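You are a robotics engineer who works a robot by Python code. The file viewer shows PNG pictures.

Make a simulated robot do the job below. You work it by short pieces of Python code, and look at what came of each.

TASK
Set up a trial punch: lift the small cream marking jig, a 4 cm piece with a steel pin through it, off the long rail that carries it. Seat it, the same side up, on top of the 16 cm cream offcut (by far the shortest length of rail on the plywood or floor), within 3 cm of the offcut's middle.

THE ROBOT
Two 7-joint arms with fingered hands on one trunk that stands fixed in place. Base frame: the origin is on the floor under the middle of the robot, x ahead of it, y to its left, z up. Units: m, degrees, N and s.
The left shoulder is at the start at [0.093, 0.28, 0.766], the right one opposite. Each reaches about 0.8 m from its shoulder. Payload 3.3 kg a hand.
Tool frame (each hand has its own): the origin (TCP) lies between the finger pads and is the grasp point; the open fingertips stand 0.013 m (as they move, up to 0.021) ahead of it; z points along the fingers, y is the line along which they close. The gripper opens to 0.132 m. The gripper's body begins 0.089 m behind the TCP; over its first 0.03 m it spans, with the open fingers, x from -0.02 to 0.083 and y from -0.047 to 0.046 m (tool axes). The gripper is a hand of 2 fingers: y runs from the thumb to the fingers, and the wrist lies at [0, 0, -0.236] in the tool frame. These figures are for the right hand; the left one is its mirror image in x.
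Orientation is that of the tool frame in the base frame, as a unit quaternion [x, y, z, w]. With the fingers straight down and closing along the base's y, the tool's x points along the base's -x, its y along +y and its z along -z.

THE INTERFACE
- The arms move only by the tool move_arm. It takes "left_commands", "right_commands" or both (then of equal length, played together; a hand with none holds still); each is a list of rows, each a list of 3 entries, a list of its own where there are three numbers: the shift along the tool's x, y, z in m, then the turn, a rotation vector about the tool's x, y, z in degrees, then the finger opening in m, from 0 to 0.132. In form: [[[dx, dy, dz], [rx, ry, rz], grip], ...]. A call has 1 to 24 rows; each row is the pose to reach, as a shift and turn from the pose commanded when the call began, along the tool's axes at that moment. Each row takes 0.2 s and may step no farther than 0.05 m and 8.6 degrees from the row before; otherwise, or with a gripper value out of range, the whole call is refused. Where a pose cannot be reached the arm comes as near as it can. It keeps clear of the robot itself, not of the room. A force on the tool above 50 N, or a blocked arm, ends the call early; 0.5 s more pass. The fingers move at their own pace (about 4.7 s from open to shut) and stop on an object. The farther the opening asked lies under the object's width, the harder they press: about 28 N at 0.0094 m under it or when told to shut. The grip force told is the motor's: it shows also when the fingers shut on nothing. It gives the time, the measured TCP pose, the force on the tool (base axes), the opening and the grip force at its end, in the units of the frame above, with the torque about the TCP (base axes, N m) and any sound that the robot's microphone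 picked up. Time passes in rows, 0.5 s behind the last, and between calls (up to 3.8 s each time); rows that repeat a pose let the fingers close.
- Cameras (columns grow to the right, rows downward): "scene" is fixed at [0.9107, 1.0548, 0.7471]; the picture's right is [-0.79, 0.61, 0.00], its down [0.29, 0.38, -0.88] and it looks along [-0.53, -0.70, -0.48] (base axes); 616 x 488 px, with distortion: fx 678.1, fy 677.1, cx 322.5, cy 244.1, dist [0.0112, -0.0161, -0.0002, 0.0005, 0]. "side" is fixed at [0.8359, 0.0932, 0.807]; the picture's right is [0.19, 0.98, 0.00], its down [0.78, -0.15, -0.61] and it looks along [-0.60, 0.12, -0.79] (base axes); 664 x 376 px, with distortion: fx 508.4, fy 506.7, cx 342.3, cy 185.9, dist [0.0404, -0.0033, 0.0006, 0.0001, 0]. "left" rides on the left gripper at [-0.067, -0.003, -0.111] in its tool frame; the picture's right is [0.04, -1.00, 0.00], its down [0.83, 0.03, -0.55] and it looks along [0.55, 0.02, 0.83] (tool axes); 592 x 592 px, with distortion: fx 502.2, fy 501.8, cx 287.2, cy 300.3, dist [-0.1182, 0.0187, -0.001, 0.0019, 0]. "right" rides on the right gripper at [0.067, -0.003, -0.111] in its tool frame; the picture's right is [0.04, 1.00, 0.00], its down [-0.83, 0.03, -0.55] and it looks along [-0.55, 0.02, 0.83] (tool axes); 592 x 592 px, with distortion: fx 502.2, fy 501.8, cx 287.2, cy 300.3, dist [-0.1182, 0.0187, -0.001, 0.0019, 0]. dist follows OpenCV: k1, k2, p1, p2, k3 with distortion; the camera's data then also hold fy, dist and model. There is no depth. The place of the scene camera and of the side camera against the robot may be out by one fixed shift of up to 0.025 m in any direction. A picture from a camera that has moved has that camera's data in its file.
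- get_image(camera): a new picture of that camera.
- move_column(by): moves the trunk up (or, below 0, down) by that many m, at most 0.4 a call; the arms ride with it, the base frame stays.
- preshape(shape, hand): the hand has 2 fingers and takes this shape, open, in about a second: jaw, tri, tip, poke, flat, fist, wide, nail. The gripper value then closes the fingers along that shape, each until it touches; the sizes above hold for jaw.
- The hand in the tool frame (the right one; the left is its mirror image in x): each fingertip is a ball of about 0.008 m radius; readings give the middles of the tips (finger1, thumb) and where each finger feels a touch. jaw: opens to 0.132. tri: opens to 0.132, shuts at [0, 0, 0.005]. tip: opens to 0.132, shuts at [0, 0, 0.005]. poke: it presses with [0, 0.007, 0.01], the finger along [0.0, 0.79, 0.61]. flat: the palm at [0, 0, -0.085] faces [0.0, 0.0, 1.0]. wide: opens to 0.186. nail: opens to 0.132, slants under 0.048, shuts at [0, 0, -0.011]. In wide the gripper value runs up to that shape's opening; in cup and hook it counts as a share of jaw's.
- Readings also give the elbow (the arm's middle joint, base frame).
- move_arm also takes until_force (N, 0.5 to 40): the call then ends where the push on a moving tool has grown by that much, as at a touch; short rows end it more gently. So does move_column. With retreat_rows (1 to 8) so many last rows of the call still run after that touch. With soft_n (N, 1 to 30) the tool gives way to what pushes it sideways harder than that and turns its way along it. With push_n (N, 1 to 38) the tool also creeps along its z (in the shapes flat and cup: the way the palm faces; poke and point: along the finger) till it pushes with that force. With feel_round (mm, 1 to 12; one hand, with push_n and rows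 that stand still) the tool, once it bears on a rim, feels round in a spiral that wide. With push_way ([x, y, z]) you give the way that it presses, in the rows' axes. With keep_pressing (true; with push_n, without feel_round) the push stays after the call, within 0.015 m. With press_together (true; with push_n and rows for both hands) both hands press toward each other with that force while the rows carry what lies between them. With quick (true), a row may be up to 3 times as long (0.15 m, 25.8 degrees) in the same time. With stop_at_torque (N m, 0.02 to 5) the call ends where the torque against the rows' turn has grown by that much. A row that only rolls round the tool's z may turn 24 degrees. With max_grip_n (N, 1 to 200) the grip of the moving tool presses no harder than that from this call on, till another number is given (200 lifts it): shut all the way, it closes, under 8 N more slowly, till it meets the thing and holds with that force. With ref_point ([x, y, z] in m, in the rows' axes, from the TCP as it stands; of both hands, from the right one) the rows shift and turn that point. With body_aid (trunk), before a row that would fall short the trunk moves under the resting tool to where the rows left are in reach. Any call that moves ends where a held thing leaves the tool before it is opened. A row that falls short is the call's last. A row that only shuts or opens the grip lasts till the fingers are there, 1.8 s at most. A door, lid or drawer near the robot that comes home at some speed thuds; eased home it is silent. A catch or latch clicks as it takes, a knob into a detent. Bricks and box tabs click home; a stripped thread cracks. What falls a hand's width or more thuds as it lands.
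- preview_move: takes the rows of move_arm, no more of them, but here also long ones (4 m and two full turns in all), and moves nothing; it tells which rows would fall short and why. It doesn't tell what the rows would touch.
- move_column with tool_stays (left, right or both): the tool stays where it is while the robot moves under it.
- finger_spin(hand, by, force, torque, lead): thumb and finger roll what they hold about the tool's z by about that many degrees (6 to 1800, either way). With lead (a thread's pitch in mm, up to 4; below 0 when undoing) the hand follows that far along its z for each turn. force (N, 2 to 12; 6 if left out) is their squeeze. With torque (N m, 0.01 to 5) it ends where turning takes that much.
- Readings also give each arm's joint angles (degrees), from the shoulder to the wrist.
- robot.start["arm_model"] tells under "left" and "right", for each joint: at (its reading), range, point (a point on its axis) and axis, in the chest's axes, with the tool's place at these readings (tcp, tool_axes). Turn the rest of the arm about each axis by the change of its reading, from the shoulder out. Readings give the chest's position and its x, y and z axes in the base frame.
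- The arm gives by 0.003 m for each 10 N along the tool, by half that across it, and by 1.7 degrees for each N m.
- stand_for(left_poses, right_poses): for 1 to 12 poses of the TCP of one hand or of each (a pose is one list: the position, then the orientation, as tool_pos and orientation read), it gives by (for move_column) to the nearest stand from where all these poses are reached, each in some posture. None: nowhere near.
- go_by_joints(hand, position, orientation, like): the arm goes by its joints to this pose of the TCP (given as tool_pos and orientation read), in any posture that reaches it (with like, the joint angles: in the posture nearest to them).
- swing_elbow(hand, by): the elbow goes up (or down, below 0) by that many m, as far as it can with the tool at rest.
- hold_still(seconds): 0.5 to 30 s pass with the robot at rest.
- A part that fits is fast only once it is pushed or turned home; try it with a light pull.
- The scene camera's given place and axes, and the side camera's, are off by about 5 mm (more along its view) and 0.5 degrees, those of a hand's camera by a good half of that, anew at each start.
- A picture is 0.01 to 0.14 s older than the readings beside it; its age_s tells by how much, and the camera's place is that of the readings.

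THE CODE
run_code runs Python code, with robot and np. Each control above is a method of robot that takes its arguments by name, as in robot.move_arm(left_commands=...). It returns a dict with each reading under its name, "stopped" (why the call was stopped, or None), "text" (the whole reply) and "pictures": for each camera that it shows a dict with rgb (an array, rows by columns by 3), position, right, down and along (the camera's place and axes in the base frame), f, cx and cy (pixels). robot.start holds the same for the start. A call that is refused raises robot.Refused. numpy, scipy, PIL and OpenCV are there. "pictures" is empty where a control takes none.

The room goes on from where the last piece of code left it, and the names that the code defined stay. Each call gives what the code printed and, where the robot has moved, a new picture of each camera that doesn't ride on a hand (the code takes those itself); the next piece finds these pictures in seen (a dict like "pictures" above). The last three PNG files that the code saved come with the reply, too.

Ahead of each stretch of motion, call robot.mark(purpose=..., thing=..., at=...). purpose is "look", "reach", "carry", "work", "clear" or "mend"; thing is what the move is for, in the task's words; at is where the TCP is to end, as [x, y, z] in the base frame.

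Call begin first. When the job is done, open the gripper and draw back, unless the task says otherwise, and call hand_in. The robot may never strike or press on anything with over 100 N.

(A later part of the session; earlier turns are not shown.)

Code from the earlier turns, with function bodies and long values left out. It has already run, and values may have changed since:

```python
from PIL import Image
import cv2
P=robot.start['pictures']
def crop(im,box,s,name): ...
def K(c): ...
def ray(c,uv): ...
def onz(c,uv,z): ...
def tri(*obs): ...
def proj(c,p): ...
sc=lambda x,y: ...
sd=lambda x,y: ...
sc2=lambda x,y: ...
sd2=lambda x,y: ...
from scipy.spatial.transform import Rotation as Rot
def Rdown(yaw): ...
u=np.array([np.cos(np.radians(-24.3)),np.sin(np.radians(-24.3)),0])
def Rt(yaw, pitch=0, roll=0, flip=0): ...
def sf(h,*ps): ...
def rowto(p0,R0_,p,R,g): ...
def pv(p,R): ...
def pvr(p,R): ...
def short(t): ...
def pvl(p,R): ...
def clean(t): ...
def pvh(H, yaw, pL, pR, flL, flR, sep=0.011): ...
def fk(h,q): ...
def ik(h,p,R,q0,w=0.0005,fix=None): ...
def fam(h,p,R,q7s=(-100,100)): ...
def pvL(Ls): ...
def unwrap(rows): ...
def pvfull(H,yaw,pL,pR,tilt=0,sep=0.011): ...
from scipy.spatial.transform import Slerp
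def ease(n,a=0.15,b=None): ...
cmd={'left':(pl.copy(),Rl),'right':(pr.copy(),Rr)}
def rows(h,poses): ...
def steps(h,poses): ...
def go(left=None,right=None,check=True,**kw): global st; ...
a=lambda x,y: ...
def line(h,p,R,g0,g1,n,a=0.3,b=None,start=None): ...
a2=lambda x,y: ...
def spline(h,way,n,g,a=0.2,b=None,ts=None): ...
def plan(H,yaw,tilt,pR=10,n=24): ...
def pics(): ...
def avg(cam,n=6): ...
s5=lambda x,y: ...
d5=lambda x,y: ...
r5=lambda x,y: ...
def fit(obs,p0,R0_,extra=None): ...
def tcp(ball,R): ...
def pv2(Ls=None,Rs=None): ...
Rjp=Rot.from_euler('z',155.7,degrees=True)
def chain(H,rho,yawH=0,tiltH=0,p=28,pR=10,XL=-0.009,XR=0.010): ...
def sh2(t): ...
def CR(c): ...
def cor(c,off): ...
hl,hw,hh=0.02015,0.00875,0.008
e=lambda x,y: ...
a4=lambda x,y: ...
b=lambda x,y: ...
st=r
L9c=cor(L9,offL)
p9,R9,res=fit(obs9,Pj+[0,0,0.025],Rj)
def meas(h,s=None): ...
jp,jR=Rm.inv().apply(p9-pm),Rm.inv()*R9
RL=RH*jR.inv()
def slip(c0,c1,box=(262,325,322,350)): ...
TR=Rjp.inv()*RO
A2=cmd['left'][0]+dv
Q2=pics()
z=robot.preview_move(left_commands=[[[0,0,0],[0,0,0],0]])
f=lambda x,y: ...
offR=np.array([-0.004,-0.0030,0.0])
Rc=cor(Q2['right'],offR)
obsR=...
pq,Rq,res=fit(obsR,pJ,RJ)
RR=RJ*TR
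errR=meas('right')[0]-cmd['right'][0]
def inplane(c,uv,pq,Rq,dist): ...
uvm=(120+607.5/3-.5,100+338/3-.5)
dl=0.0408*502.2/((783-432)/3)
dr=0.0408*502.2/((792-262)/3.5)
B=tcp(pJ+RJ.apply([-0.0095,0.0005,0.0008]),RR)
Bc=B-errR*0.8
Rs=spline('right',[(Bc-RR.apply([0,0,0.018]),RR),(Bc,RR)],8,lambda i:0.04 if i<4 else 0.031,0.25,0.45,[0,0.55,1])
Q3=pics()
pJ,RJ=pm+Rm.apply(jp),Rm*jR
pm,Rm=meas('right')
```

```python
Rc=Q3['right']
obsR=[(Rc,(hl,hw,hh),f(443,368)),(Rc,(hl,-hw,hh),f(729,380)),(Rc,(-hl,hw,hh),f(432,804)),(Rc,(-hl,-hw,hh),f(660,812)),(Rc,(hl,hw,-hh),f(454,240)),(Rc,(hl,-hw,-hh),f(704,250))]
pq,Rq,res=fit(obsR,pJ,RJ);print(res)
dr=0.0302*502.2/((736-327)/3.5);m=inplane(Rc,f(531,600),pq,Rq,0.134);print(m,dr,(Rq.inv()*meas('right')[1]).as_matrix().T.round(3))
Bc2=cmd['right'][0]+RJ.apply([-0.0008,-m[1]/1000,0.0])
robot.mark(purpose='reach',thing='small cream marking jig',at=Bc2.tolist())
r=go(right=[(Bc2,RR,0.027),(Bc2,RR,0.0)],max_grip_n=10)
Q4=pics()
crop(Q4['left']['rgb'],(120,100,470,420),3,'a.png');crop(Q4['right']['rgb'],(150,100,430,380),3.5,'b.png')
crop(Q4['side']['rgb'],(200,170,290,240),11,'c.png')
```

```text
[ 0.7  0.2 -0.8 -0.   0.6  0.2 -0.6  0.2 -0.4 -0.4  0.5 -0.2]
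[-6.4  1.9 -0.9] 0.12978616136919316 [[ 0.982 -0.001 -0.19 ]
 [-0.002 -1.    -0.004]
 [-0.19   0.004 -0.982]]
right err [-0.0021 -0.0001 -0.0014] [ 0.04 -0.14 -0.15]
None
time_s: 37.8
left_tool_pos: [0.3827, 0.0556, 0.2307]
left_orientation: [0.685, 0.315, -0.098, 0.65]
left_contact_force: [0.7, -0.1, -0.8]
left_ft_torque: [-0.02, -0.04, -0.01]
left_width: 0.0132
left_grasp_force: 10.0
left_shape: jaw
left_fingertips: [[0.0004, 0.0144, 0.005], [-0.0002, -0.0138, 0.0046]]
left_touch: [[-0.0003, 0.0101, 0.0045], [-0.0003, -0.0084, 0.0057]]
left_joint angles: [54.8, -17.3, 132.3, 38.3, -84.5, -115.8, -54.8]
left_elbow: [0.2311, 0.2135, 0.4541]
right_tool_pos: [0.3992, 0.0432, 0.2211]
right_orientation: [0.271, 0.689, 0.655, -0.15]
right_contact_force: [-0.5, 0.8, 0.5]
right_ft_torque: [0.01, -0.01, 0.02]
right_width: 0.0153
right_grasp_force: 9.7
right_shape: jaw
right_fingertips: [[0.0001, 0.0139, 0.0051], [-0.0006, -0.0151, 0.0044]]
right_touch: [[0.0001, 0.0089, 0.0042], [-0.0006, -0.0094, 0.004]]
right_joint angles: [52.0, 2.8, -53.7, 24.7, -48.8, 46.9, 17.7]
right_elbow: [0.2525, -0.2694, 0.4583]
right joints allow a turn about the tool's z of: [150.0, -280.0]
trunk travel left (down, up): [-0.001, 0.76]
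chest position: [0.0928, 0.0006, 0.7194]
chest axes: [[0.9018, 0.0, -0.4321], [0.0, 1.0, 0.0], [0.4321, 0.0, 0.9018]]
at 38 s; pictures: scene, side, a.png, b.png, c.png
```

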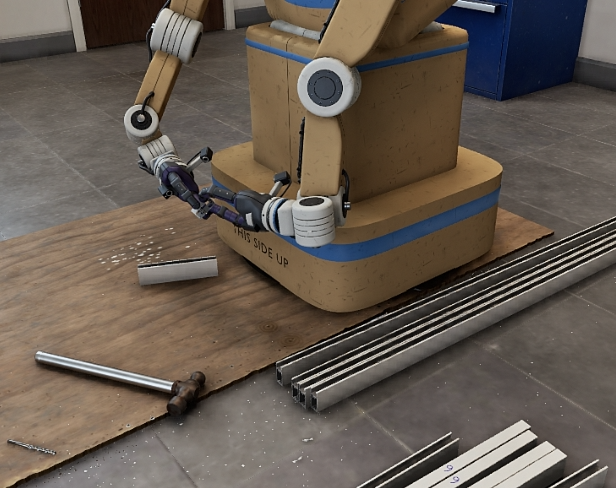

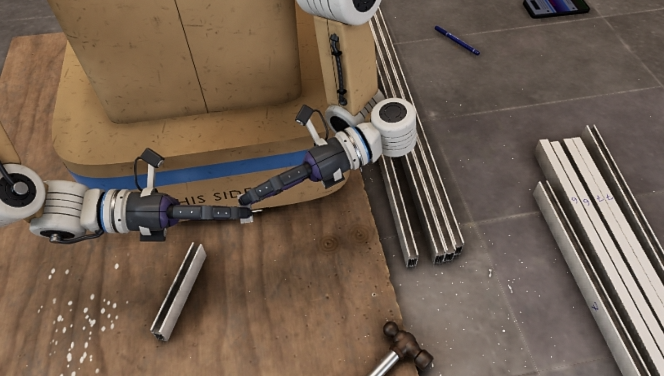

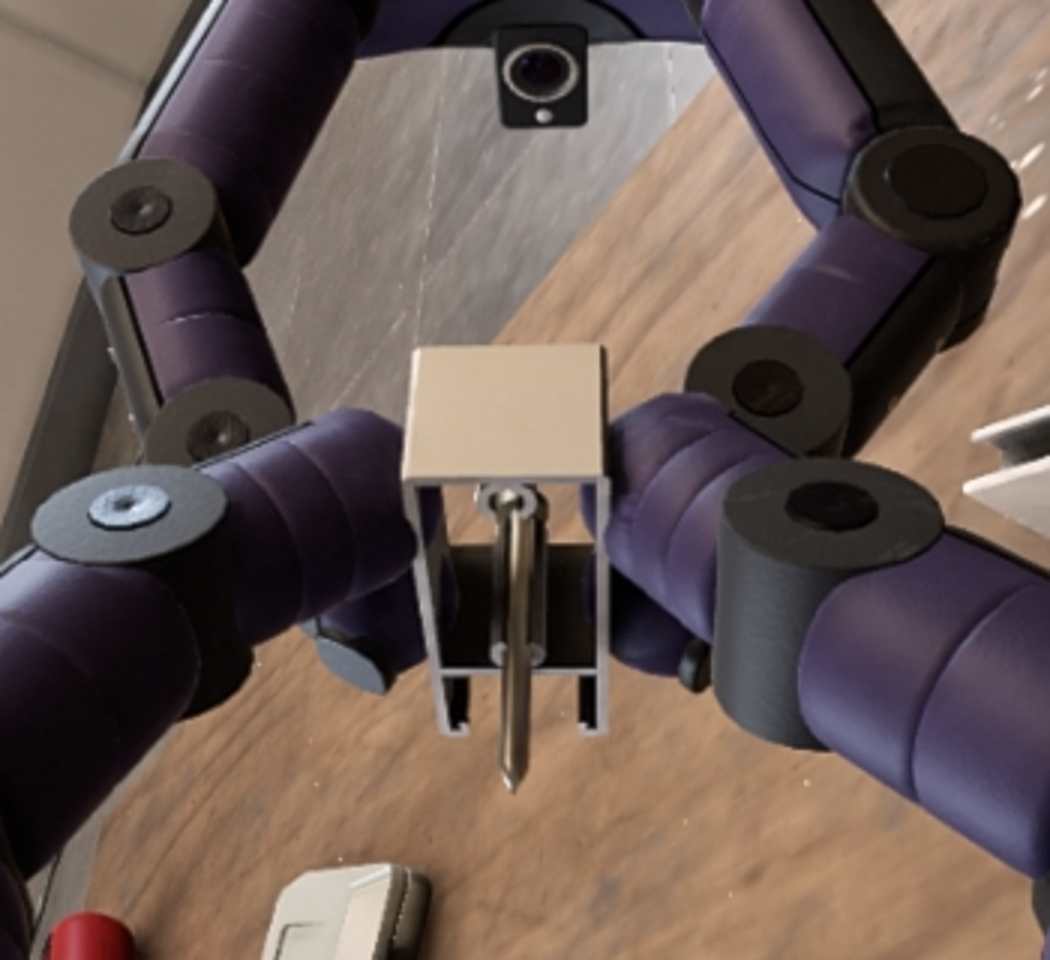

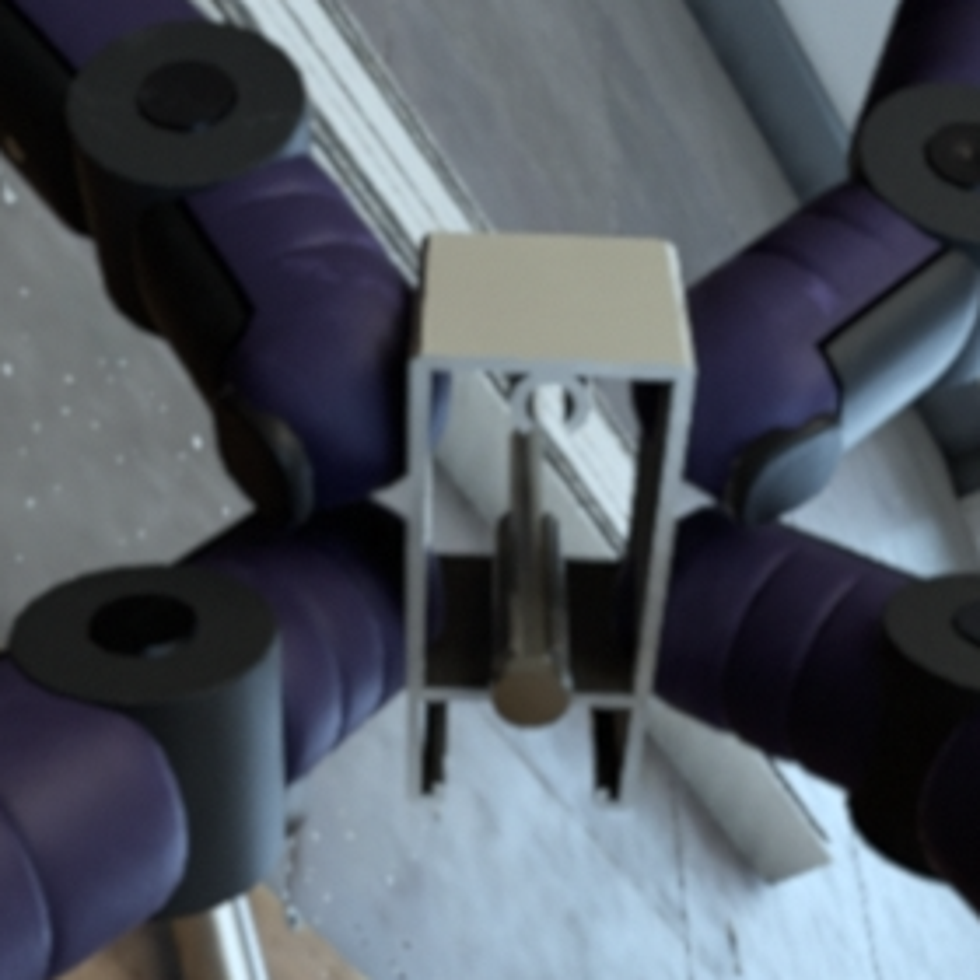

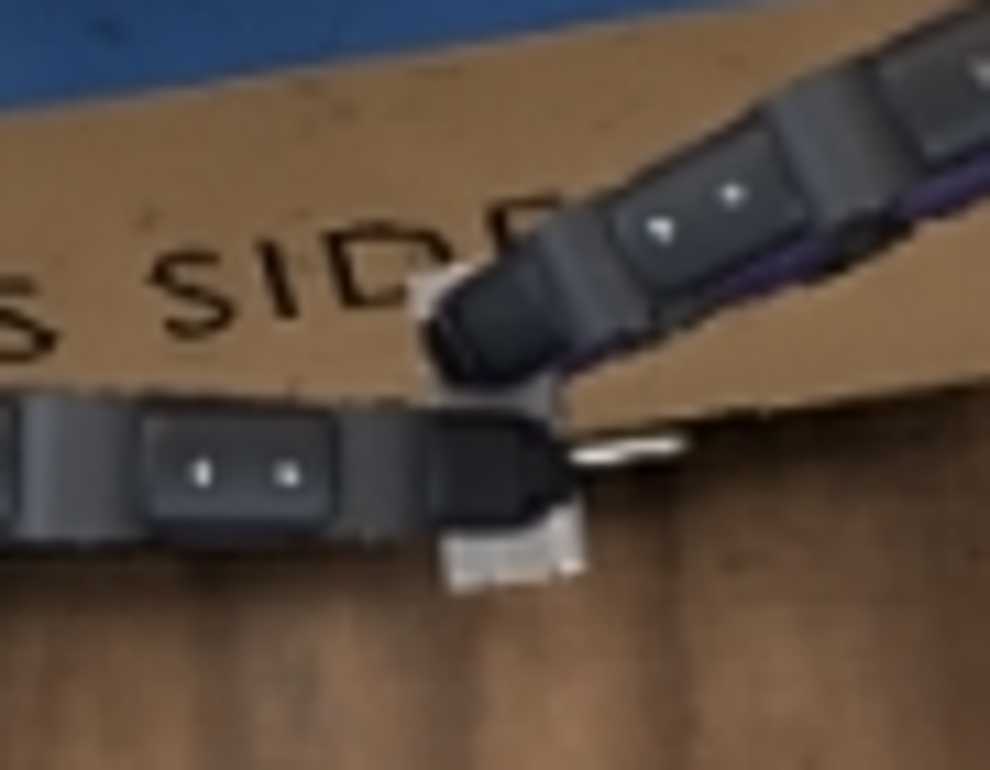

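```python
robot.mark(purpose='clear',thing='small cream marking jig',at=list(st['left_tool_pos']))
r=robot.move_arm(left_commands=[[[0,0,0],[0,0,0],0.042]]);st=r
print(r['stopped']);print(r['text'])
Q4=pics()
crop(Q4['left']['rgb'],(120,100,470,420),3,'a.png');crop(Q4['right']['rgb'],(220,145,390,345),5,'b.png')
crop(Q4['side']['rgb'],(200,170,290,240),11,'c.png')
```

```text
None
time_s: 39.0
left_tool_pos: [0.3827, 0.0557, 0.2307]
left_orientation: [0.685, 0.315, -0.099, 0.649]
left_contact_force: [0.0, -0.4, 0.8]
left_mean force: [-0.22, 0.38, 0.13]
left_ft_torque: [-0.02, 0.01, 0.0]
left_width: 0.0413
left_grasp_force: 0.1
left_shape: jaw
left_fingertips: [[0.0002, 0.0289, 0.0051], [0.0003, -0.0293, 0.0053]]
left_joint angles: [54.8, -17.3, 132.3, 38.3, -84.5, -115.8, -54.8]
left_elbow: [0.2299, 0.215, 0.4551]
right_tool_pos: [0.3992, 0.043, 0.2211]
right_orientation: [0.271, 0.689, 0.655, -0.15]
right_contact_force: [0.5, -0.6, -0.2]
right_mean force: [-0.14, -0.21, -0.12]
right_ft_torque: [-0.03, -0.03, 0.01]
right_width: 0.0148
right_grasp_force: 9.8
right_shape: jaw
right_fingertips: [[0.0001, 0.0139, 0.0051], [-0.0006, -0.0151, 0.0044]]
right_touch: [[0.0002, 0.009, 0.005], [-0.0002, -0.0086, 0.0041]]
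right_joint angles: [52.0, 2.8, -53.7, 24.7, -48.8, 46.9, 17.7]
right_elbow: [0.2525, -0.2694, 0.4583]
left joints allow a turn about the tool's z of: [110.0, -220.0]
trunk travel left (down, up): [-0.001, 0.76]
chest position: [0.0928, 0.0006, 0.7194]
chest axes: [[0.9018, 0.0, -0.4321], [0.0, 1.0, 0.0], [0.4321, 0.0, 0.9018]]
at 39 s; pictures: scene, side, a.png, b.png, c.png
```

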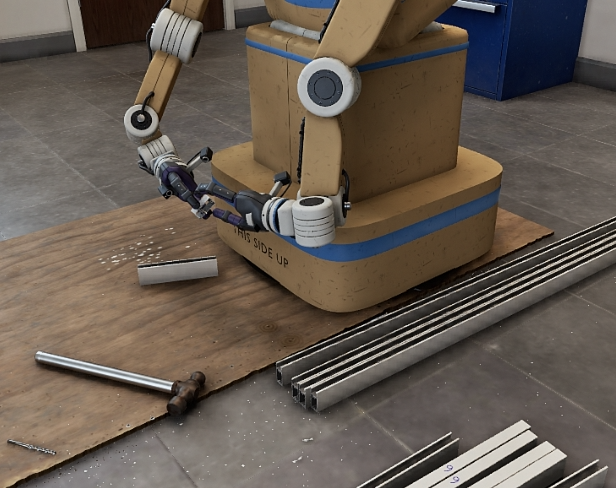

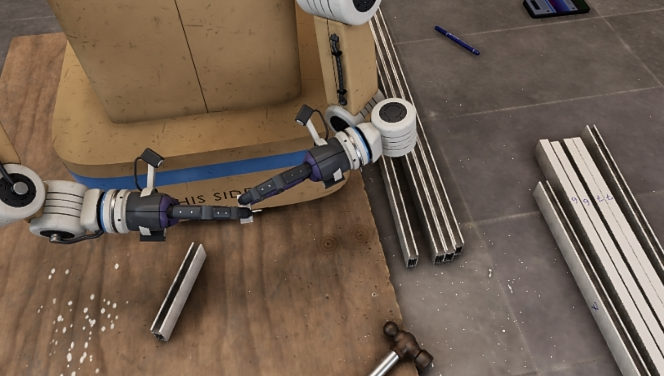

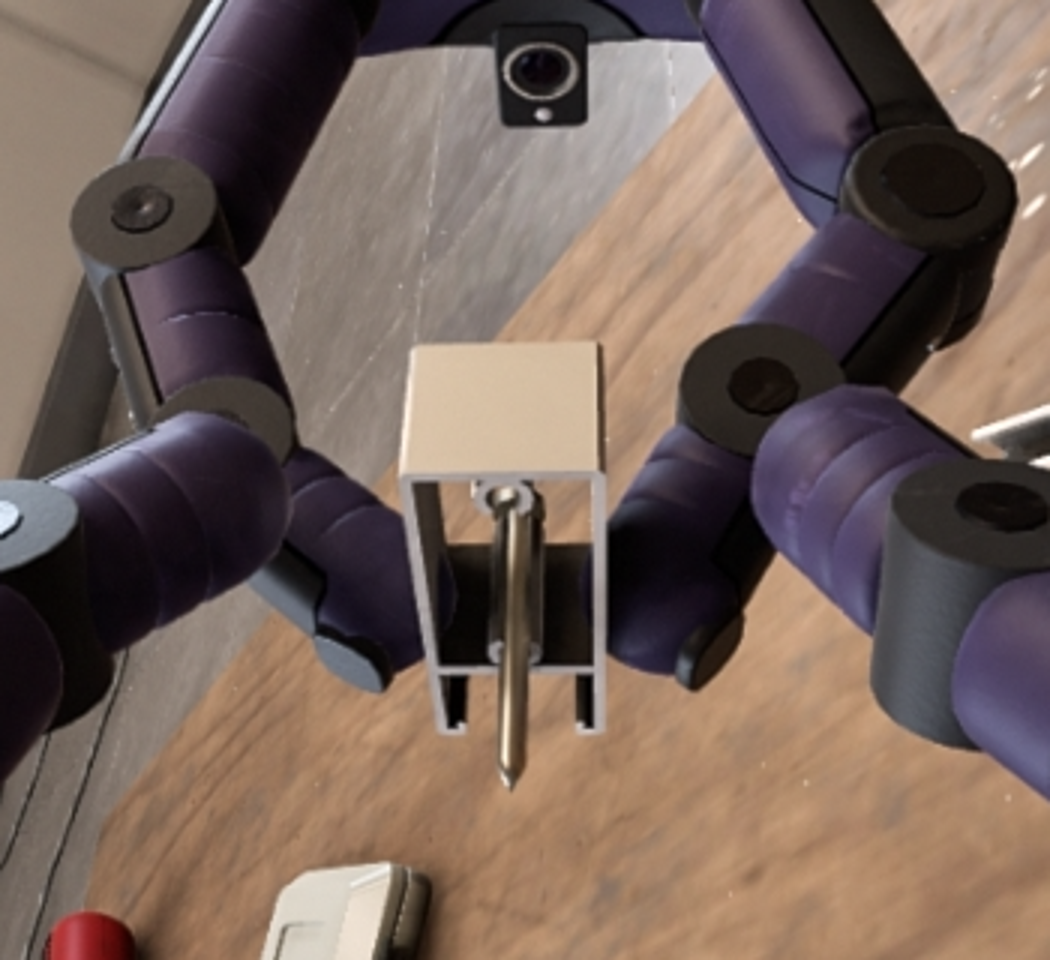

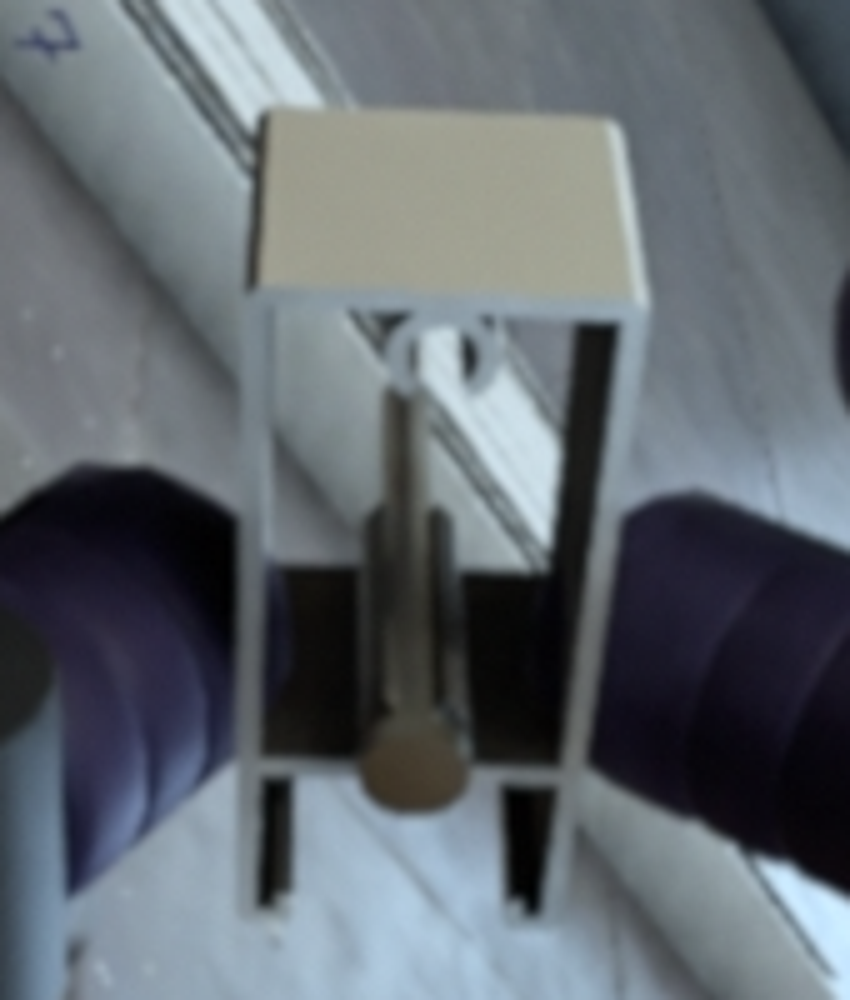

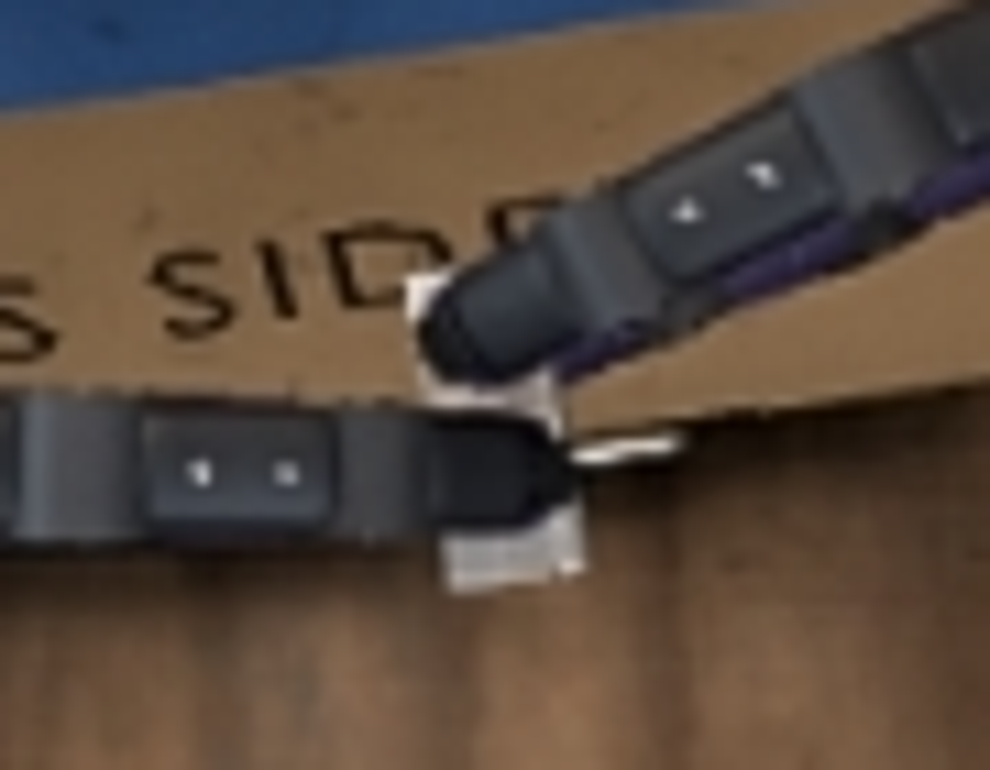

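```python
RcT=np.array([[0.040,0.9992,0.0],[-0.832,0.033,-0.554],[-0.553,0.022,0.833]]).T
RcT=Rot.from_matrix(RcT).as_matrix()
pcT=np.array([0.067,-0.003,-0.111])+RcT@np.array([-0.00375,-0.0007,0])
def rcam(c,s=None):
    pm,Rm=meas('right',s);q=dict(c);q['position']=pm+Rm.apply(pcT);M_=Rm.as_matrix()@RcT
    q['right'],q['down'],q['along']=M_.T;return q
Rc=rcam(Q4['right']);f5=lambda x,y:(220+x/5-.5,145+y/5-.5)
JUV=[((hl,hw,hh),f5(246,285)),((hl,-hw,hh),f5(652,302)),((-hl,hw,hh),f5(236,918)),((-hl,-hw,hh),f5(563,928)),((hl,hw,-hh),f5(261,106)),((hl,-hw,-hh),f5(622,118))]
pq,Rq,res=fit([(Rc,m_,uv) for m_,uv in JUV],pJ,RJ);print(res)
pm,Rm=meas('right');kp,kR=Rm.inv().apply(pq-pm),Rm.inv()*Rq
print(kp.round(4),kR.inv().as_matrix().T.round(3),(kR.inv().apply(np.array(st['right_fingertips'])-kp)*1000).round(1))
Oc=np.array([0.397,-0.089,0.051+hh])
RO=Rjp*kR.inv();G=Oc-RO.apply(kp);hov=G+[0,0,0.032];print(G,(RO*Rt(-24.3,10).inv()).as_rotvec(degrees=True))
p0,R0_=cmd['right'];sl=Slerp([0,1],Rot.concatenate([R0_,RO]))
w1=p0+[0,-0.045,0.0];w2=np.array([0.408,-0.065,0.175])
Rs=spline('right',[(w1,sl(0.04)),(w2,sl(0.52)),(hov,RO)],24,0.0,0.12,0.18,[0,0.18,0.59,1])
print(steps('right',Rs),pv2(None,Rs),pv2(None,Rs[1::2]+[(G-[0,0,0.004],RO,0)]))
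```

```text
[ 0.3  0.2 -0.3 -0.1  0.6  0.1 -0.5  0.2 -0.2 -0.4  0.2  0. ]
[ 0.0068 -0.0002  0.0028] [[ 0.983 -0.002 -0.181]
 [-0.003 -1.    -0.003]
 [-0.181  0.003 -0.983]] [[ -7.1 -14.1  -1.1]
 [ -7.5  14.9  -0.2]]
[ 0.40272598 -0.09136762  0.06301572] [-0.33434861 -0.33894689 -0.1583386 ]
(np.float64(0.012257025817354486), np.float64(5.215474751398671)) every row is in reach every row is in reach
at 39 s; pictures: scene, side
```

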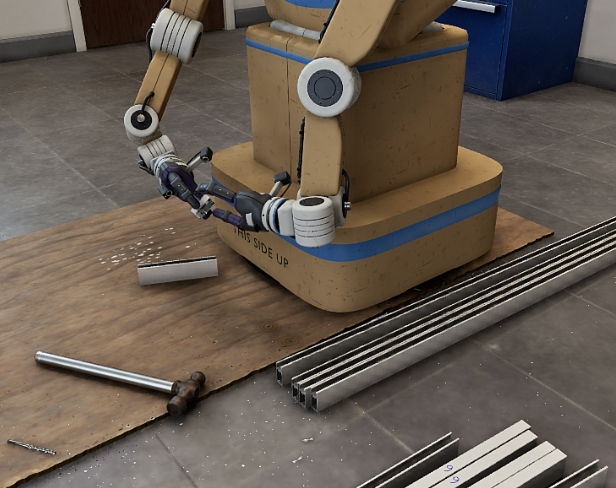

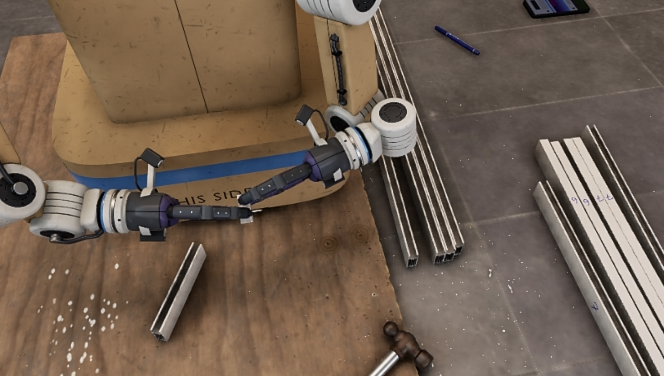

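```python
robot.mark(purpose='carry',thing='small cream marking jig',at=hov.tolist())
r=go(right=Rs)
Q6=pics()
crop(Q6['right']['rgb'],(150,0,450,430),2.5,'a.png');crop(Q6['scene']['rgb'],(125,205,235,295),9,'b.png')
crop(Q6['side']['rgb'],(120,230,230,350),8,'c.png')
```

```text
right err [-0.002   0.0002 -0.0012] [ 0.23 -0.33  0.12]
None
time_s: 45.0
left_tool_pos: [0.3827, 0.0558, 0.2307]
left_orientation: [0.685, 0.314, -0.098, 0.65]
left_contact_force: [0.0, 0.1, 1.0]
left_ft_torque: [0.01, 0.01, -0.01]
left_width: 0.0413
left_grasp_force: 0.1
left_shape: jaw
left_fingertips: [[0.0002, 0.0289, 0.0051], [0.0004, -0.0299, 0.005]]
left_joint angles: [54.9, -17.3, 132.5, 38.3, -84.6, -116.0, -54.7]
left_elbow: [0.2299, 0.215, 0.4551]
right_tool_pos: [0.4007, -0.0912, 0.0938]
right_orientation: [0.21, 0.973, -0.018, 0.091]
right_contact_force: [0.8, -0.5, -0.5]
right_ft_torque: [-0.01, -0.01, -0.02]
right_width: 0.0147
right_grasp_force: 9.9
right_shape: jaw
right_fingertips: [[0.0001, 0.0139, 0.0051], [-0.0006, -0.0151, 0.0044]]
right_touch: [[0.0002, 0.0093, 0.0041], [-0.0005, -0.0087, 0.0039]]
right_joint angles: [49.1, 3.6, -63.6, 61.8, -30.2, -65.7, 24.0]
right_elbow: [0.2362, -0.2716, 0.4467]
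right joints allow a turn about the tool's z of: [130.0, -280.0]
trunk travel left (down, up): [-0.001, 0.76]
chest position: [0.0928, 0.0007, 0.7192]
chest axes: [[0.9018, -0.0001, -0.4322], [0.0, 1.0, -0.0001], [0.4322, 0.0001, 0.9018]]
at 45 s; pictures: scene, side, a.png, b.png, c.png
```

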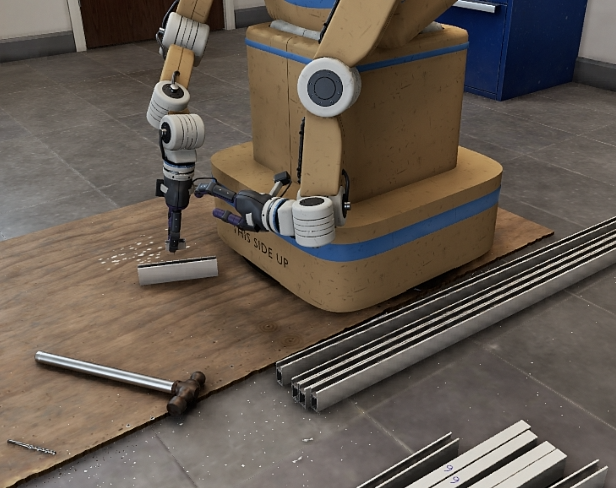

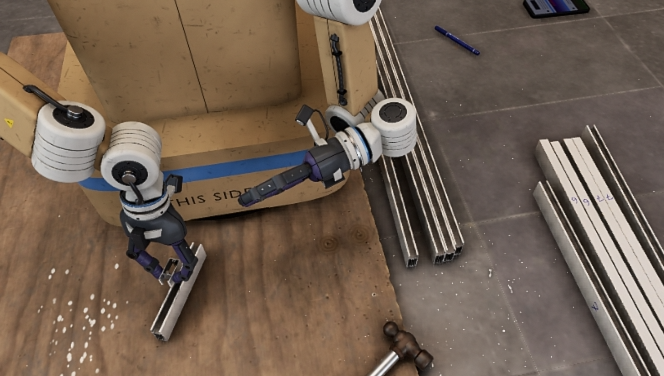

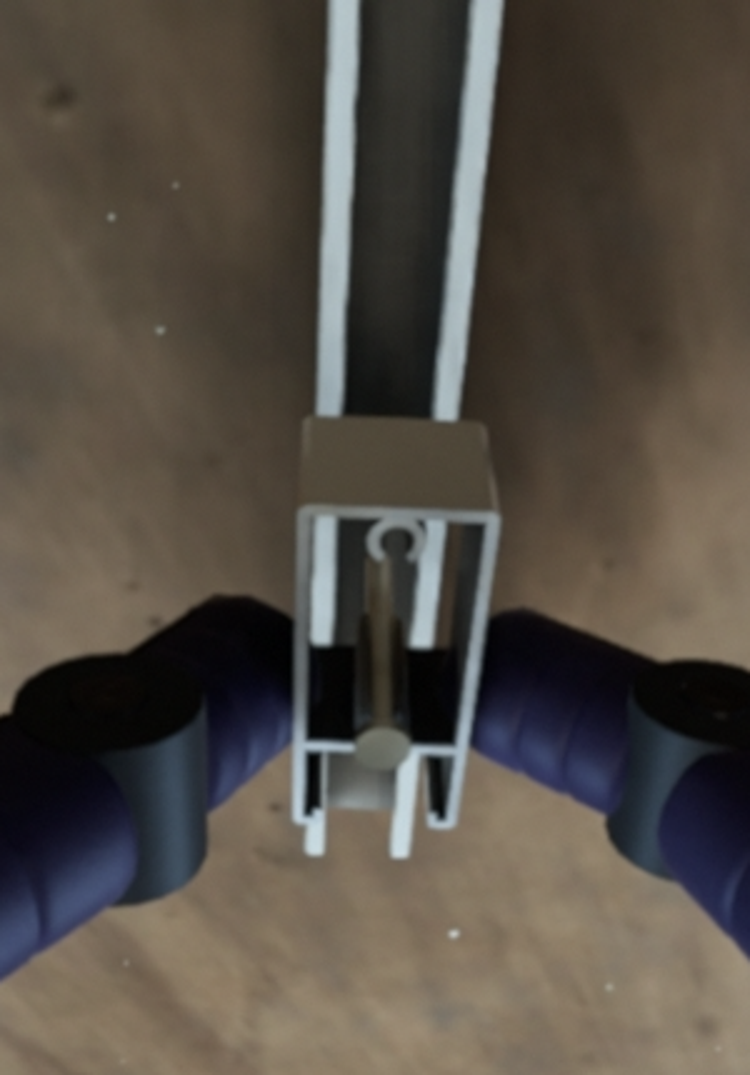

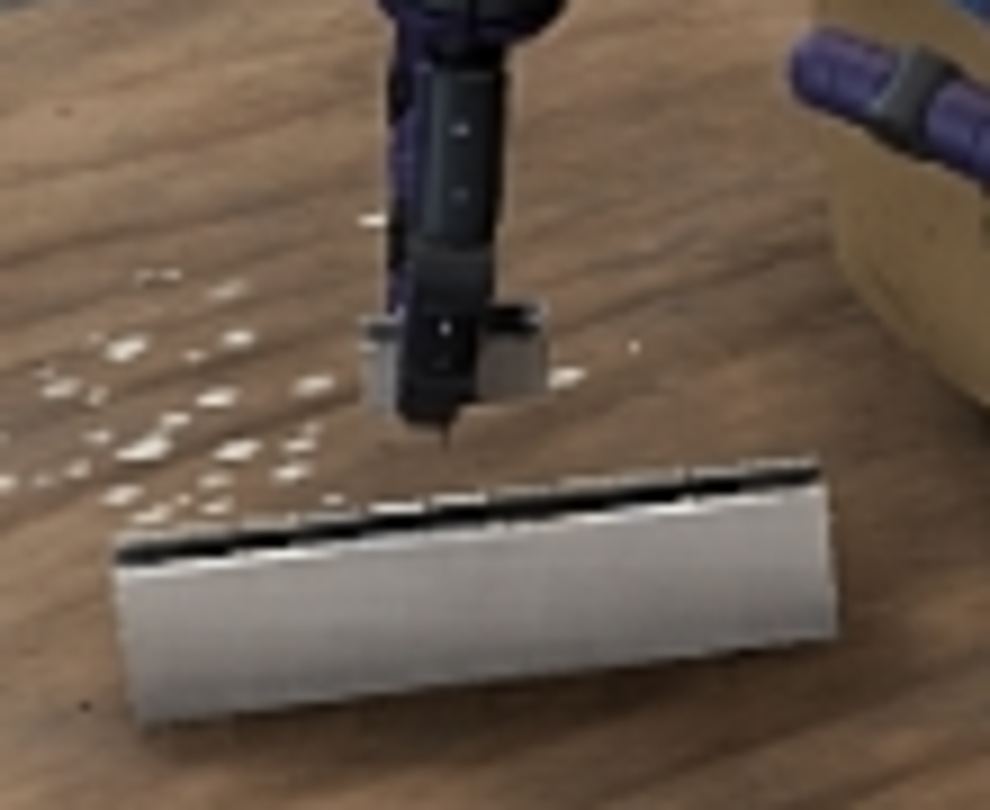

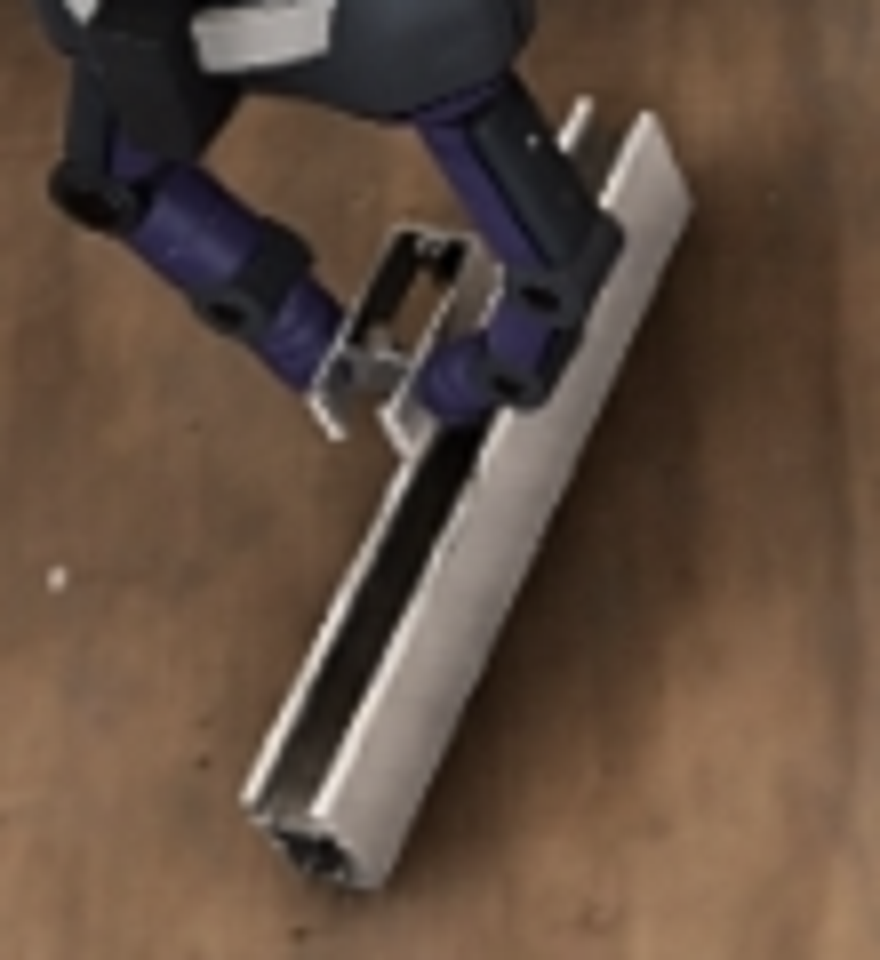

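```python
def rail_edges(c,vs):
    g=cv2.cvtColor(c['rgb'],cv2.COLOR_RGB2GRAY).astype(float);out=[]
    for v in vs:
        pr_=g[v-1:v+2,240:390].mean(0);hi=pr_.max();lo=np.median(np.r_[pr_[:15],pr_[-15:]]);th=(hi+lo)/2
        i=np.where(pr_>th)[0];a_,b_=i[0],i[-1]
        out.append((240+a_-(pr_[a_]-th)/(pr_[a_]-pr_[a_-1]),240+b_+(pr_[b_]-th)/(pr_[b_]-pr_[b_+1]),v))
    return out
def align(c,vs=range(6,156,15),z=0.051,k=None):
    Rc=rcam(c);pm,Rm=meas('right');kp_,kR_=k or (kp,kR);pJ,RJ=pm+Rm.apply(kp_),Rm*kR_
    E=rail_edges(c,vs);Pl=np.array([onz(Rc,(a_,v),z) for a_,b_,v in E]);Pr=np.array([onz(Rc,(b_,v),z) for a_,b_,v in E])
    mid=(Pl+Pr)/2;co=np.polyfit(mid[:,0],mid[:,1],1);yaw=np.degrees(np.arctan(co[0]))
    lat=(pJ[1]-np.polyval(co,pJ[0]))*np.cos(np.radians(yaw))
    print('rail width',np.linalg.norm(Pl-Pr,axis=1).mean().round(4),'yaw',yaw.round(2),'jig',pJ.round(4),(RJ*Rot.from_euler('z',180,degrees=True)).as_euler('ZYX',degrees=True).round(2),'jig left of line by mm',(lat*1000).round(2))
    return lat,yaw
lat,yaw=align(Q6['right'])
Rc=rcam(Q6['right']);fe=(onz(Rc,(150+304/2.5-.5,856/2.5-.5),0.051)+onz(Rc,(150+410/2.5-.5,859/2.5-.5),0.051))/2;print('far end',fe,'middle',fe-0.08*u)
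crop(Q6['right']['rgb'],(220,145,390,345),5,'b.png')
```

```text
rail width 0.0174 yaw -24.3 jig [ 0.395  -0.0888  0.0898] [-24.18  -0.2    0.35] jig left of line by mm -0.9
far end [ 0.46795946 -0.12077156  0.051     ] middle [ 0.3950472  -0.08785041  0.051     ]
at 45 s; pictures: b.png
```

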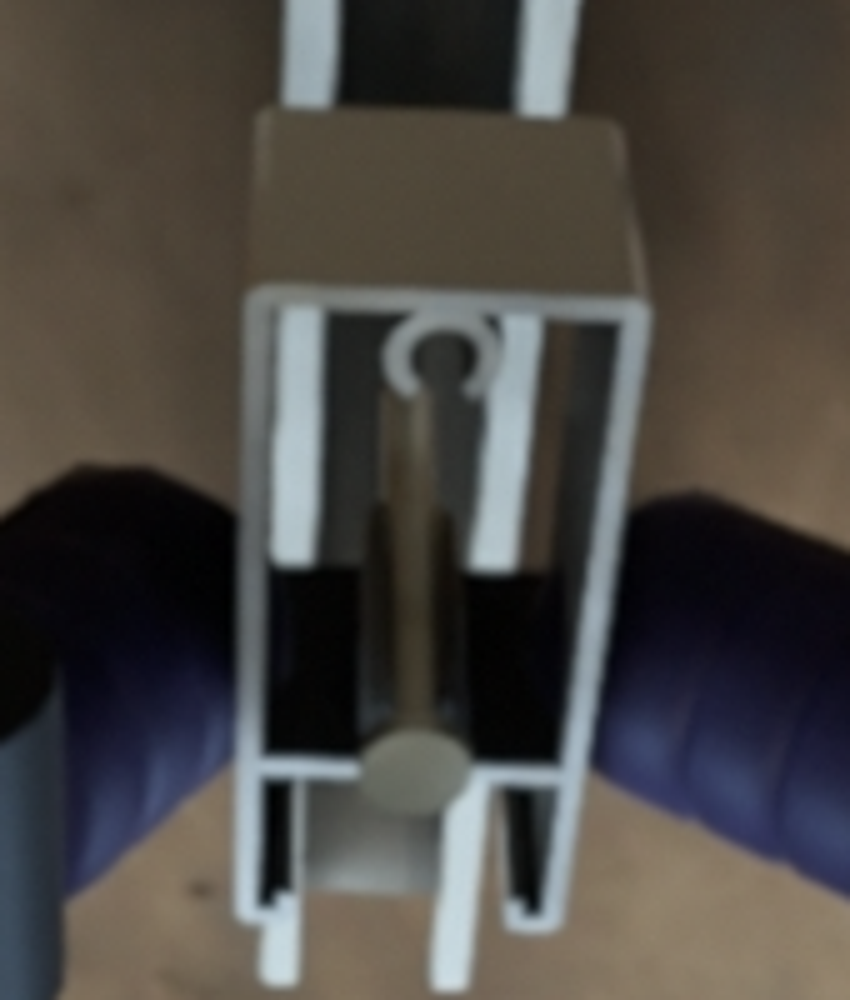

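```python
nrm=np.array([-u[1],u[0],0])
p1=cmd['right'][0]-lat*nrm+[0,0,-0.024]
robot.mark(purpose='carry',thing='small cream marking jig',at=(p1-[0,0,0.007]).tolist())
r=go(right=line('right',p1,RO,0,0,6,0.3,0.5),until_force=3)
Q7=pics();lat,yaw=align(Q7['right'])
crop(Q7['right']['rgb'],(220,125,390,365),4,'a.png');crop(Q7['scene']['rgb'],(145,230,215,290),14,'b.png')
crop(Q7['side']['rgb'],(140,250,210,320),13,'c.png')
```

```text
right err [-0.0027  0.0006 -0.0016] [ 0.14 -0.18  0.24]
None
time_s: 46.8
left_tool_pos: [0.3827, 0.0557, 0.2307]
left_orientation: [0.685, 0.314, -0.098, 0.65]
left_contact_force: [0.8, -0.4, 1.0]
left_ft_torque: [0.01, 0.0, -0.05]
left_width: 0.0413
left_grasp_force: 0.1
left_shape: jaw
left_fingertips: [[0.0002, 0.0289, 0.0051], [0.0004, -0.0299, 0.005]]
left_joint angles: [54.9, -17.3, 132.5, 38.3, -84.6, -116.0, -54.7]
left_elbow: [0.2299, 0.215, 0.4551]
right_tool_pos: [0.4004, -0.0899, 0.0694]
right_orientation: [0.209, 0.974, -0.019, 0.09]
right_contact_force: [-0.4, 0.0, -0.4]
right_ft_torque: [-0.01, 0.01, -0.01]
right_width: 0.0147
right_grasp_force: 10.0
right_shape: jaw
right_fingertips: [[0.0001, 0.0139, 0.0051], [-0.0006, -0.0151, 0.0044]]
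right_touch: [[-0.0003, 0.0086, 0.0049], [0.0001, -0.0093, 0.0047]]
right_joint angles: [50.4, 0.6, -67.4, 52.1, -25.0, -59.2, 21.5]
right_elbow: [0.2405, -0.2571, 0.4472]
right joints allow a turn about the tool's z of: [110.0, -270.0]
trunk travel left (down, up): [-0.001, 0.76]
chest position: [0.0928, 0.0007, 0.7192]
chest axes: [[0.9018, -0.0001, -0.4322], [0.0, 1.0, -0.0002], [0.4322, 0.0002, 0.9018]]
rail width 0.0174 yaw -24.24 jig [ 0.3947 -0.0875  0.0654] [-24.06  -0.1    0.2 ] jig left of line by mm 0.73
at 47 s; pictures: scene, side, a.png, b.png, c.png
```

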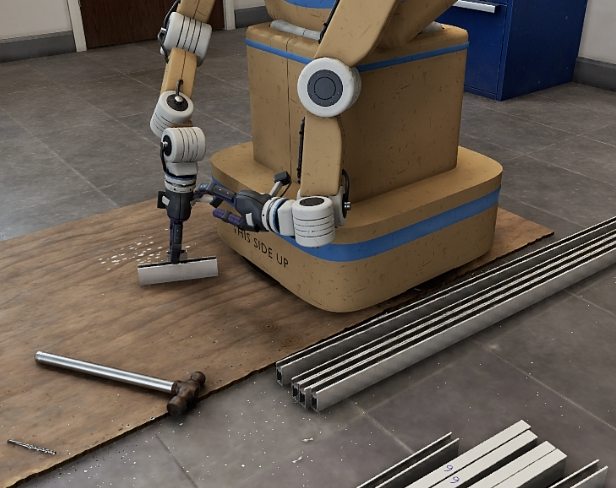

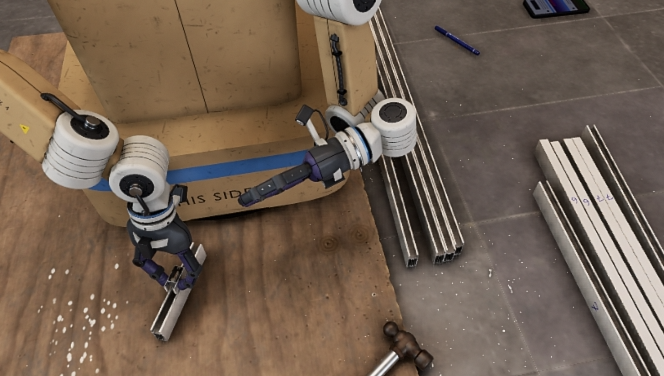

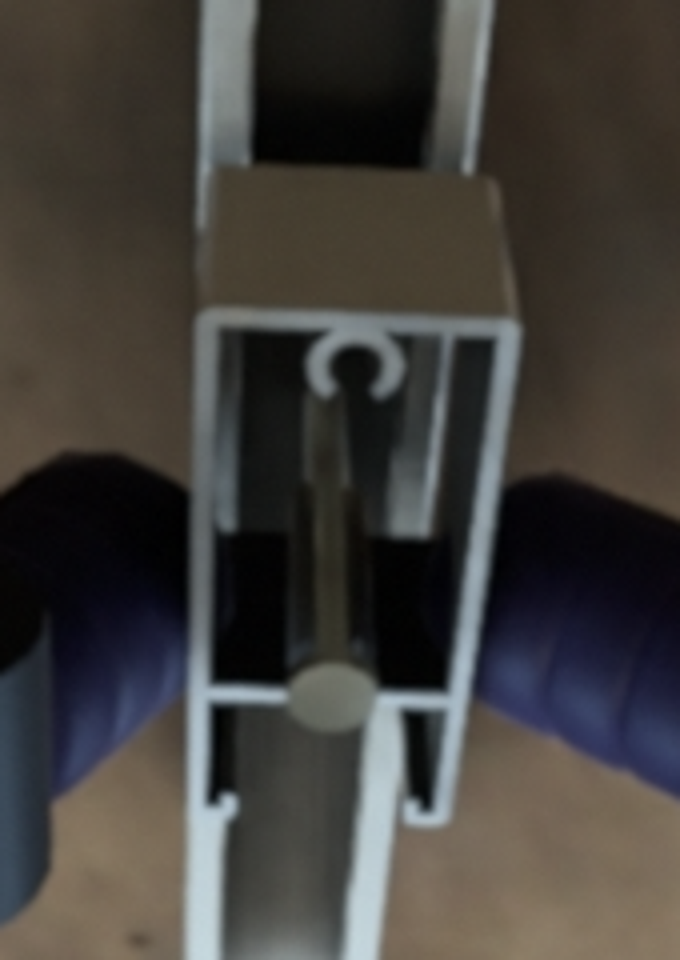

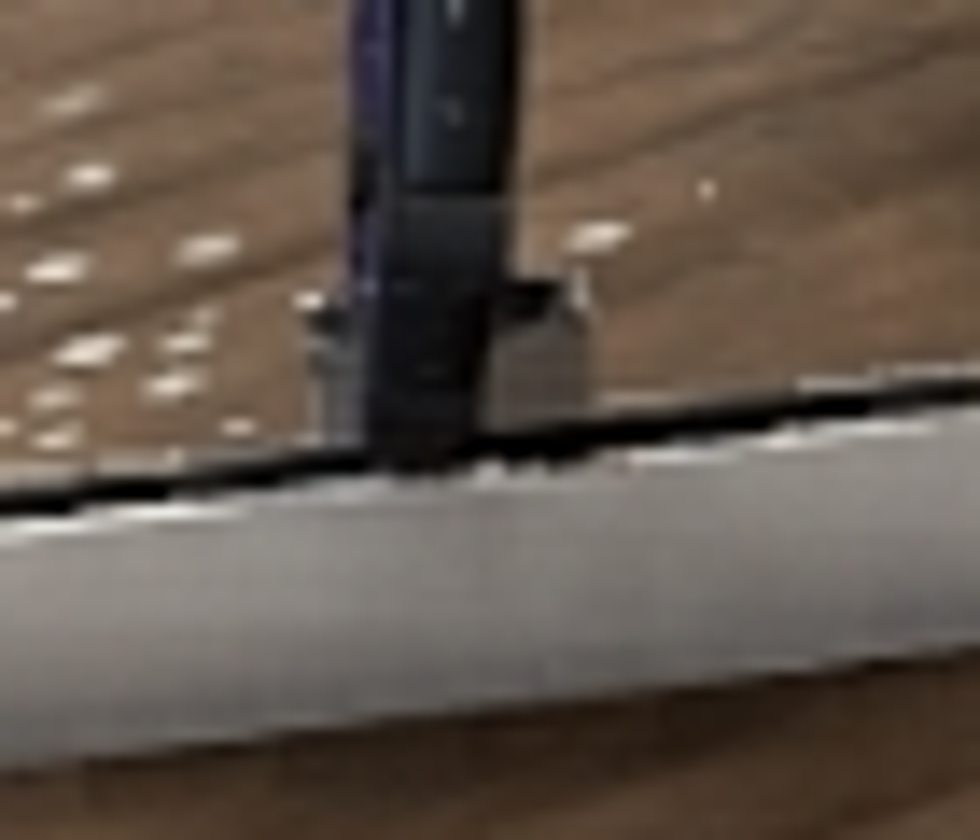

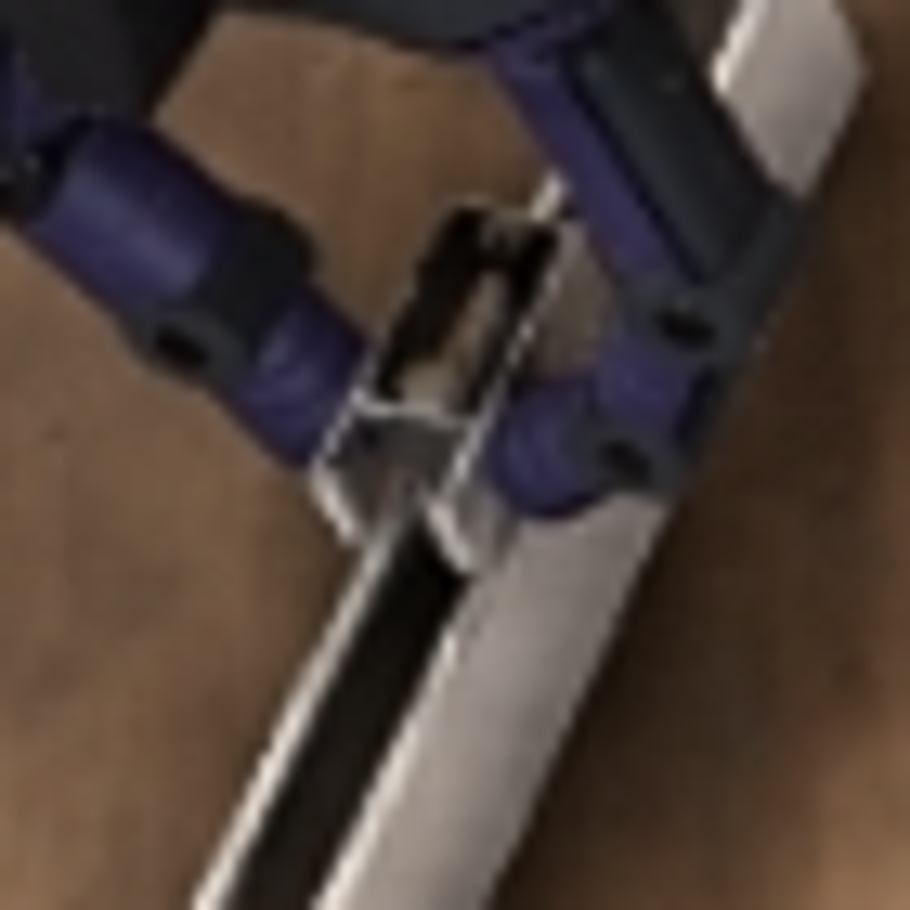

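```python
p0=cmd['right'][0]-0.0005*nrm
Rs=[(p0-[0,0,0.001*(i+1)],RO,0.0) for i in range(8)]
robot.mark(purpose='carry',thing='small cream marking jig',at=[0.400,-0.0904,0.063])
r=go(right=Rs,until_force=4)
Q8=pics();lat,yaw=align(Q8['right'],range(6,130,15))
crop(Q8['right']['rgb'],(220,125,390,365),4,'a.png');crop(avg('scene',4)['rgb'],(145,230,215,290),14,'b.png')
crop(avg('side',4)['rgb'],(140,250,210,320),13,'c.png')
```

```text
right err [-0.0022 -0.001  -0.001 ] [ 0.17 -0.08  0.1 ]
None
time_s: 48.7
left_tool_pos: [0.3827, 0.0557, 0.2307]
left_orientation: [0.685, 0.314, -0.098, 0.65]
left_contact_force: [-0.4, 0.7, 0.0]
left_ft_torque: [0.04, 0.0, -0.04]
left_width: 0.0413
left_grasp_force: 0.0
left_shape: jaw
left_fingertips: [[0.0002, 0.0289, 0.0051], [0.0004, -0.0299, 0.005]]
left_joint angles: [54.9, -17.3, 132.5, 38.3, -84.6, -116.0, -54.7]
left_elbow: [0.2299, 0.215, 0.4551]
right_tool_pos: [0.4007, -0.092, 0.062]
right_orientation: [0.21, 0.973, -0.019, 0.089]
right_contact_force: [0.2, 0.2, 0.8]
right_ft_torque: [0.02, 0.03, -0.03]
right_width: 0.0147
right_grasp_force: 10.2
right_shape: jaw
right_fingertips: [[0.0001, 0.0139, 0.0051], [-0.0006, -0.0151, 0.0044]]
right_touch: [[-0.0003, 0.0095, 0.0048], [0.0002, -0.0089, 0.0051]]
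right_joint angles: [50.7, -0.4, -68.2, 49.1, -23.6, -57.2, 20.7]
right_elbow: [0.2453, -0.2531, 0.4551]
right joints allow a turn about the tool's z of: [100.0, -270.0]
trunk travel left (down, up): [-0.001, 0.76]
chest position: [0.0928, 0.0007, 0.7192]
chest axes: [[0.9018, -0.0001, -0.4322], [0.0, 1.0, -0.0002], [0.4322, 0.0002, 0.9018]]
rail width 0.0174 yaw -24.33 jig [ 0.395  -0.0896  0.058 ] [-24.2   -0.     0.19] jig left of line by mm 0.37
at 49 s; pictures: scene, side, a.png, b.png, c.png
```

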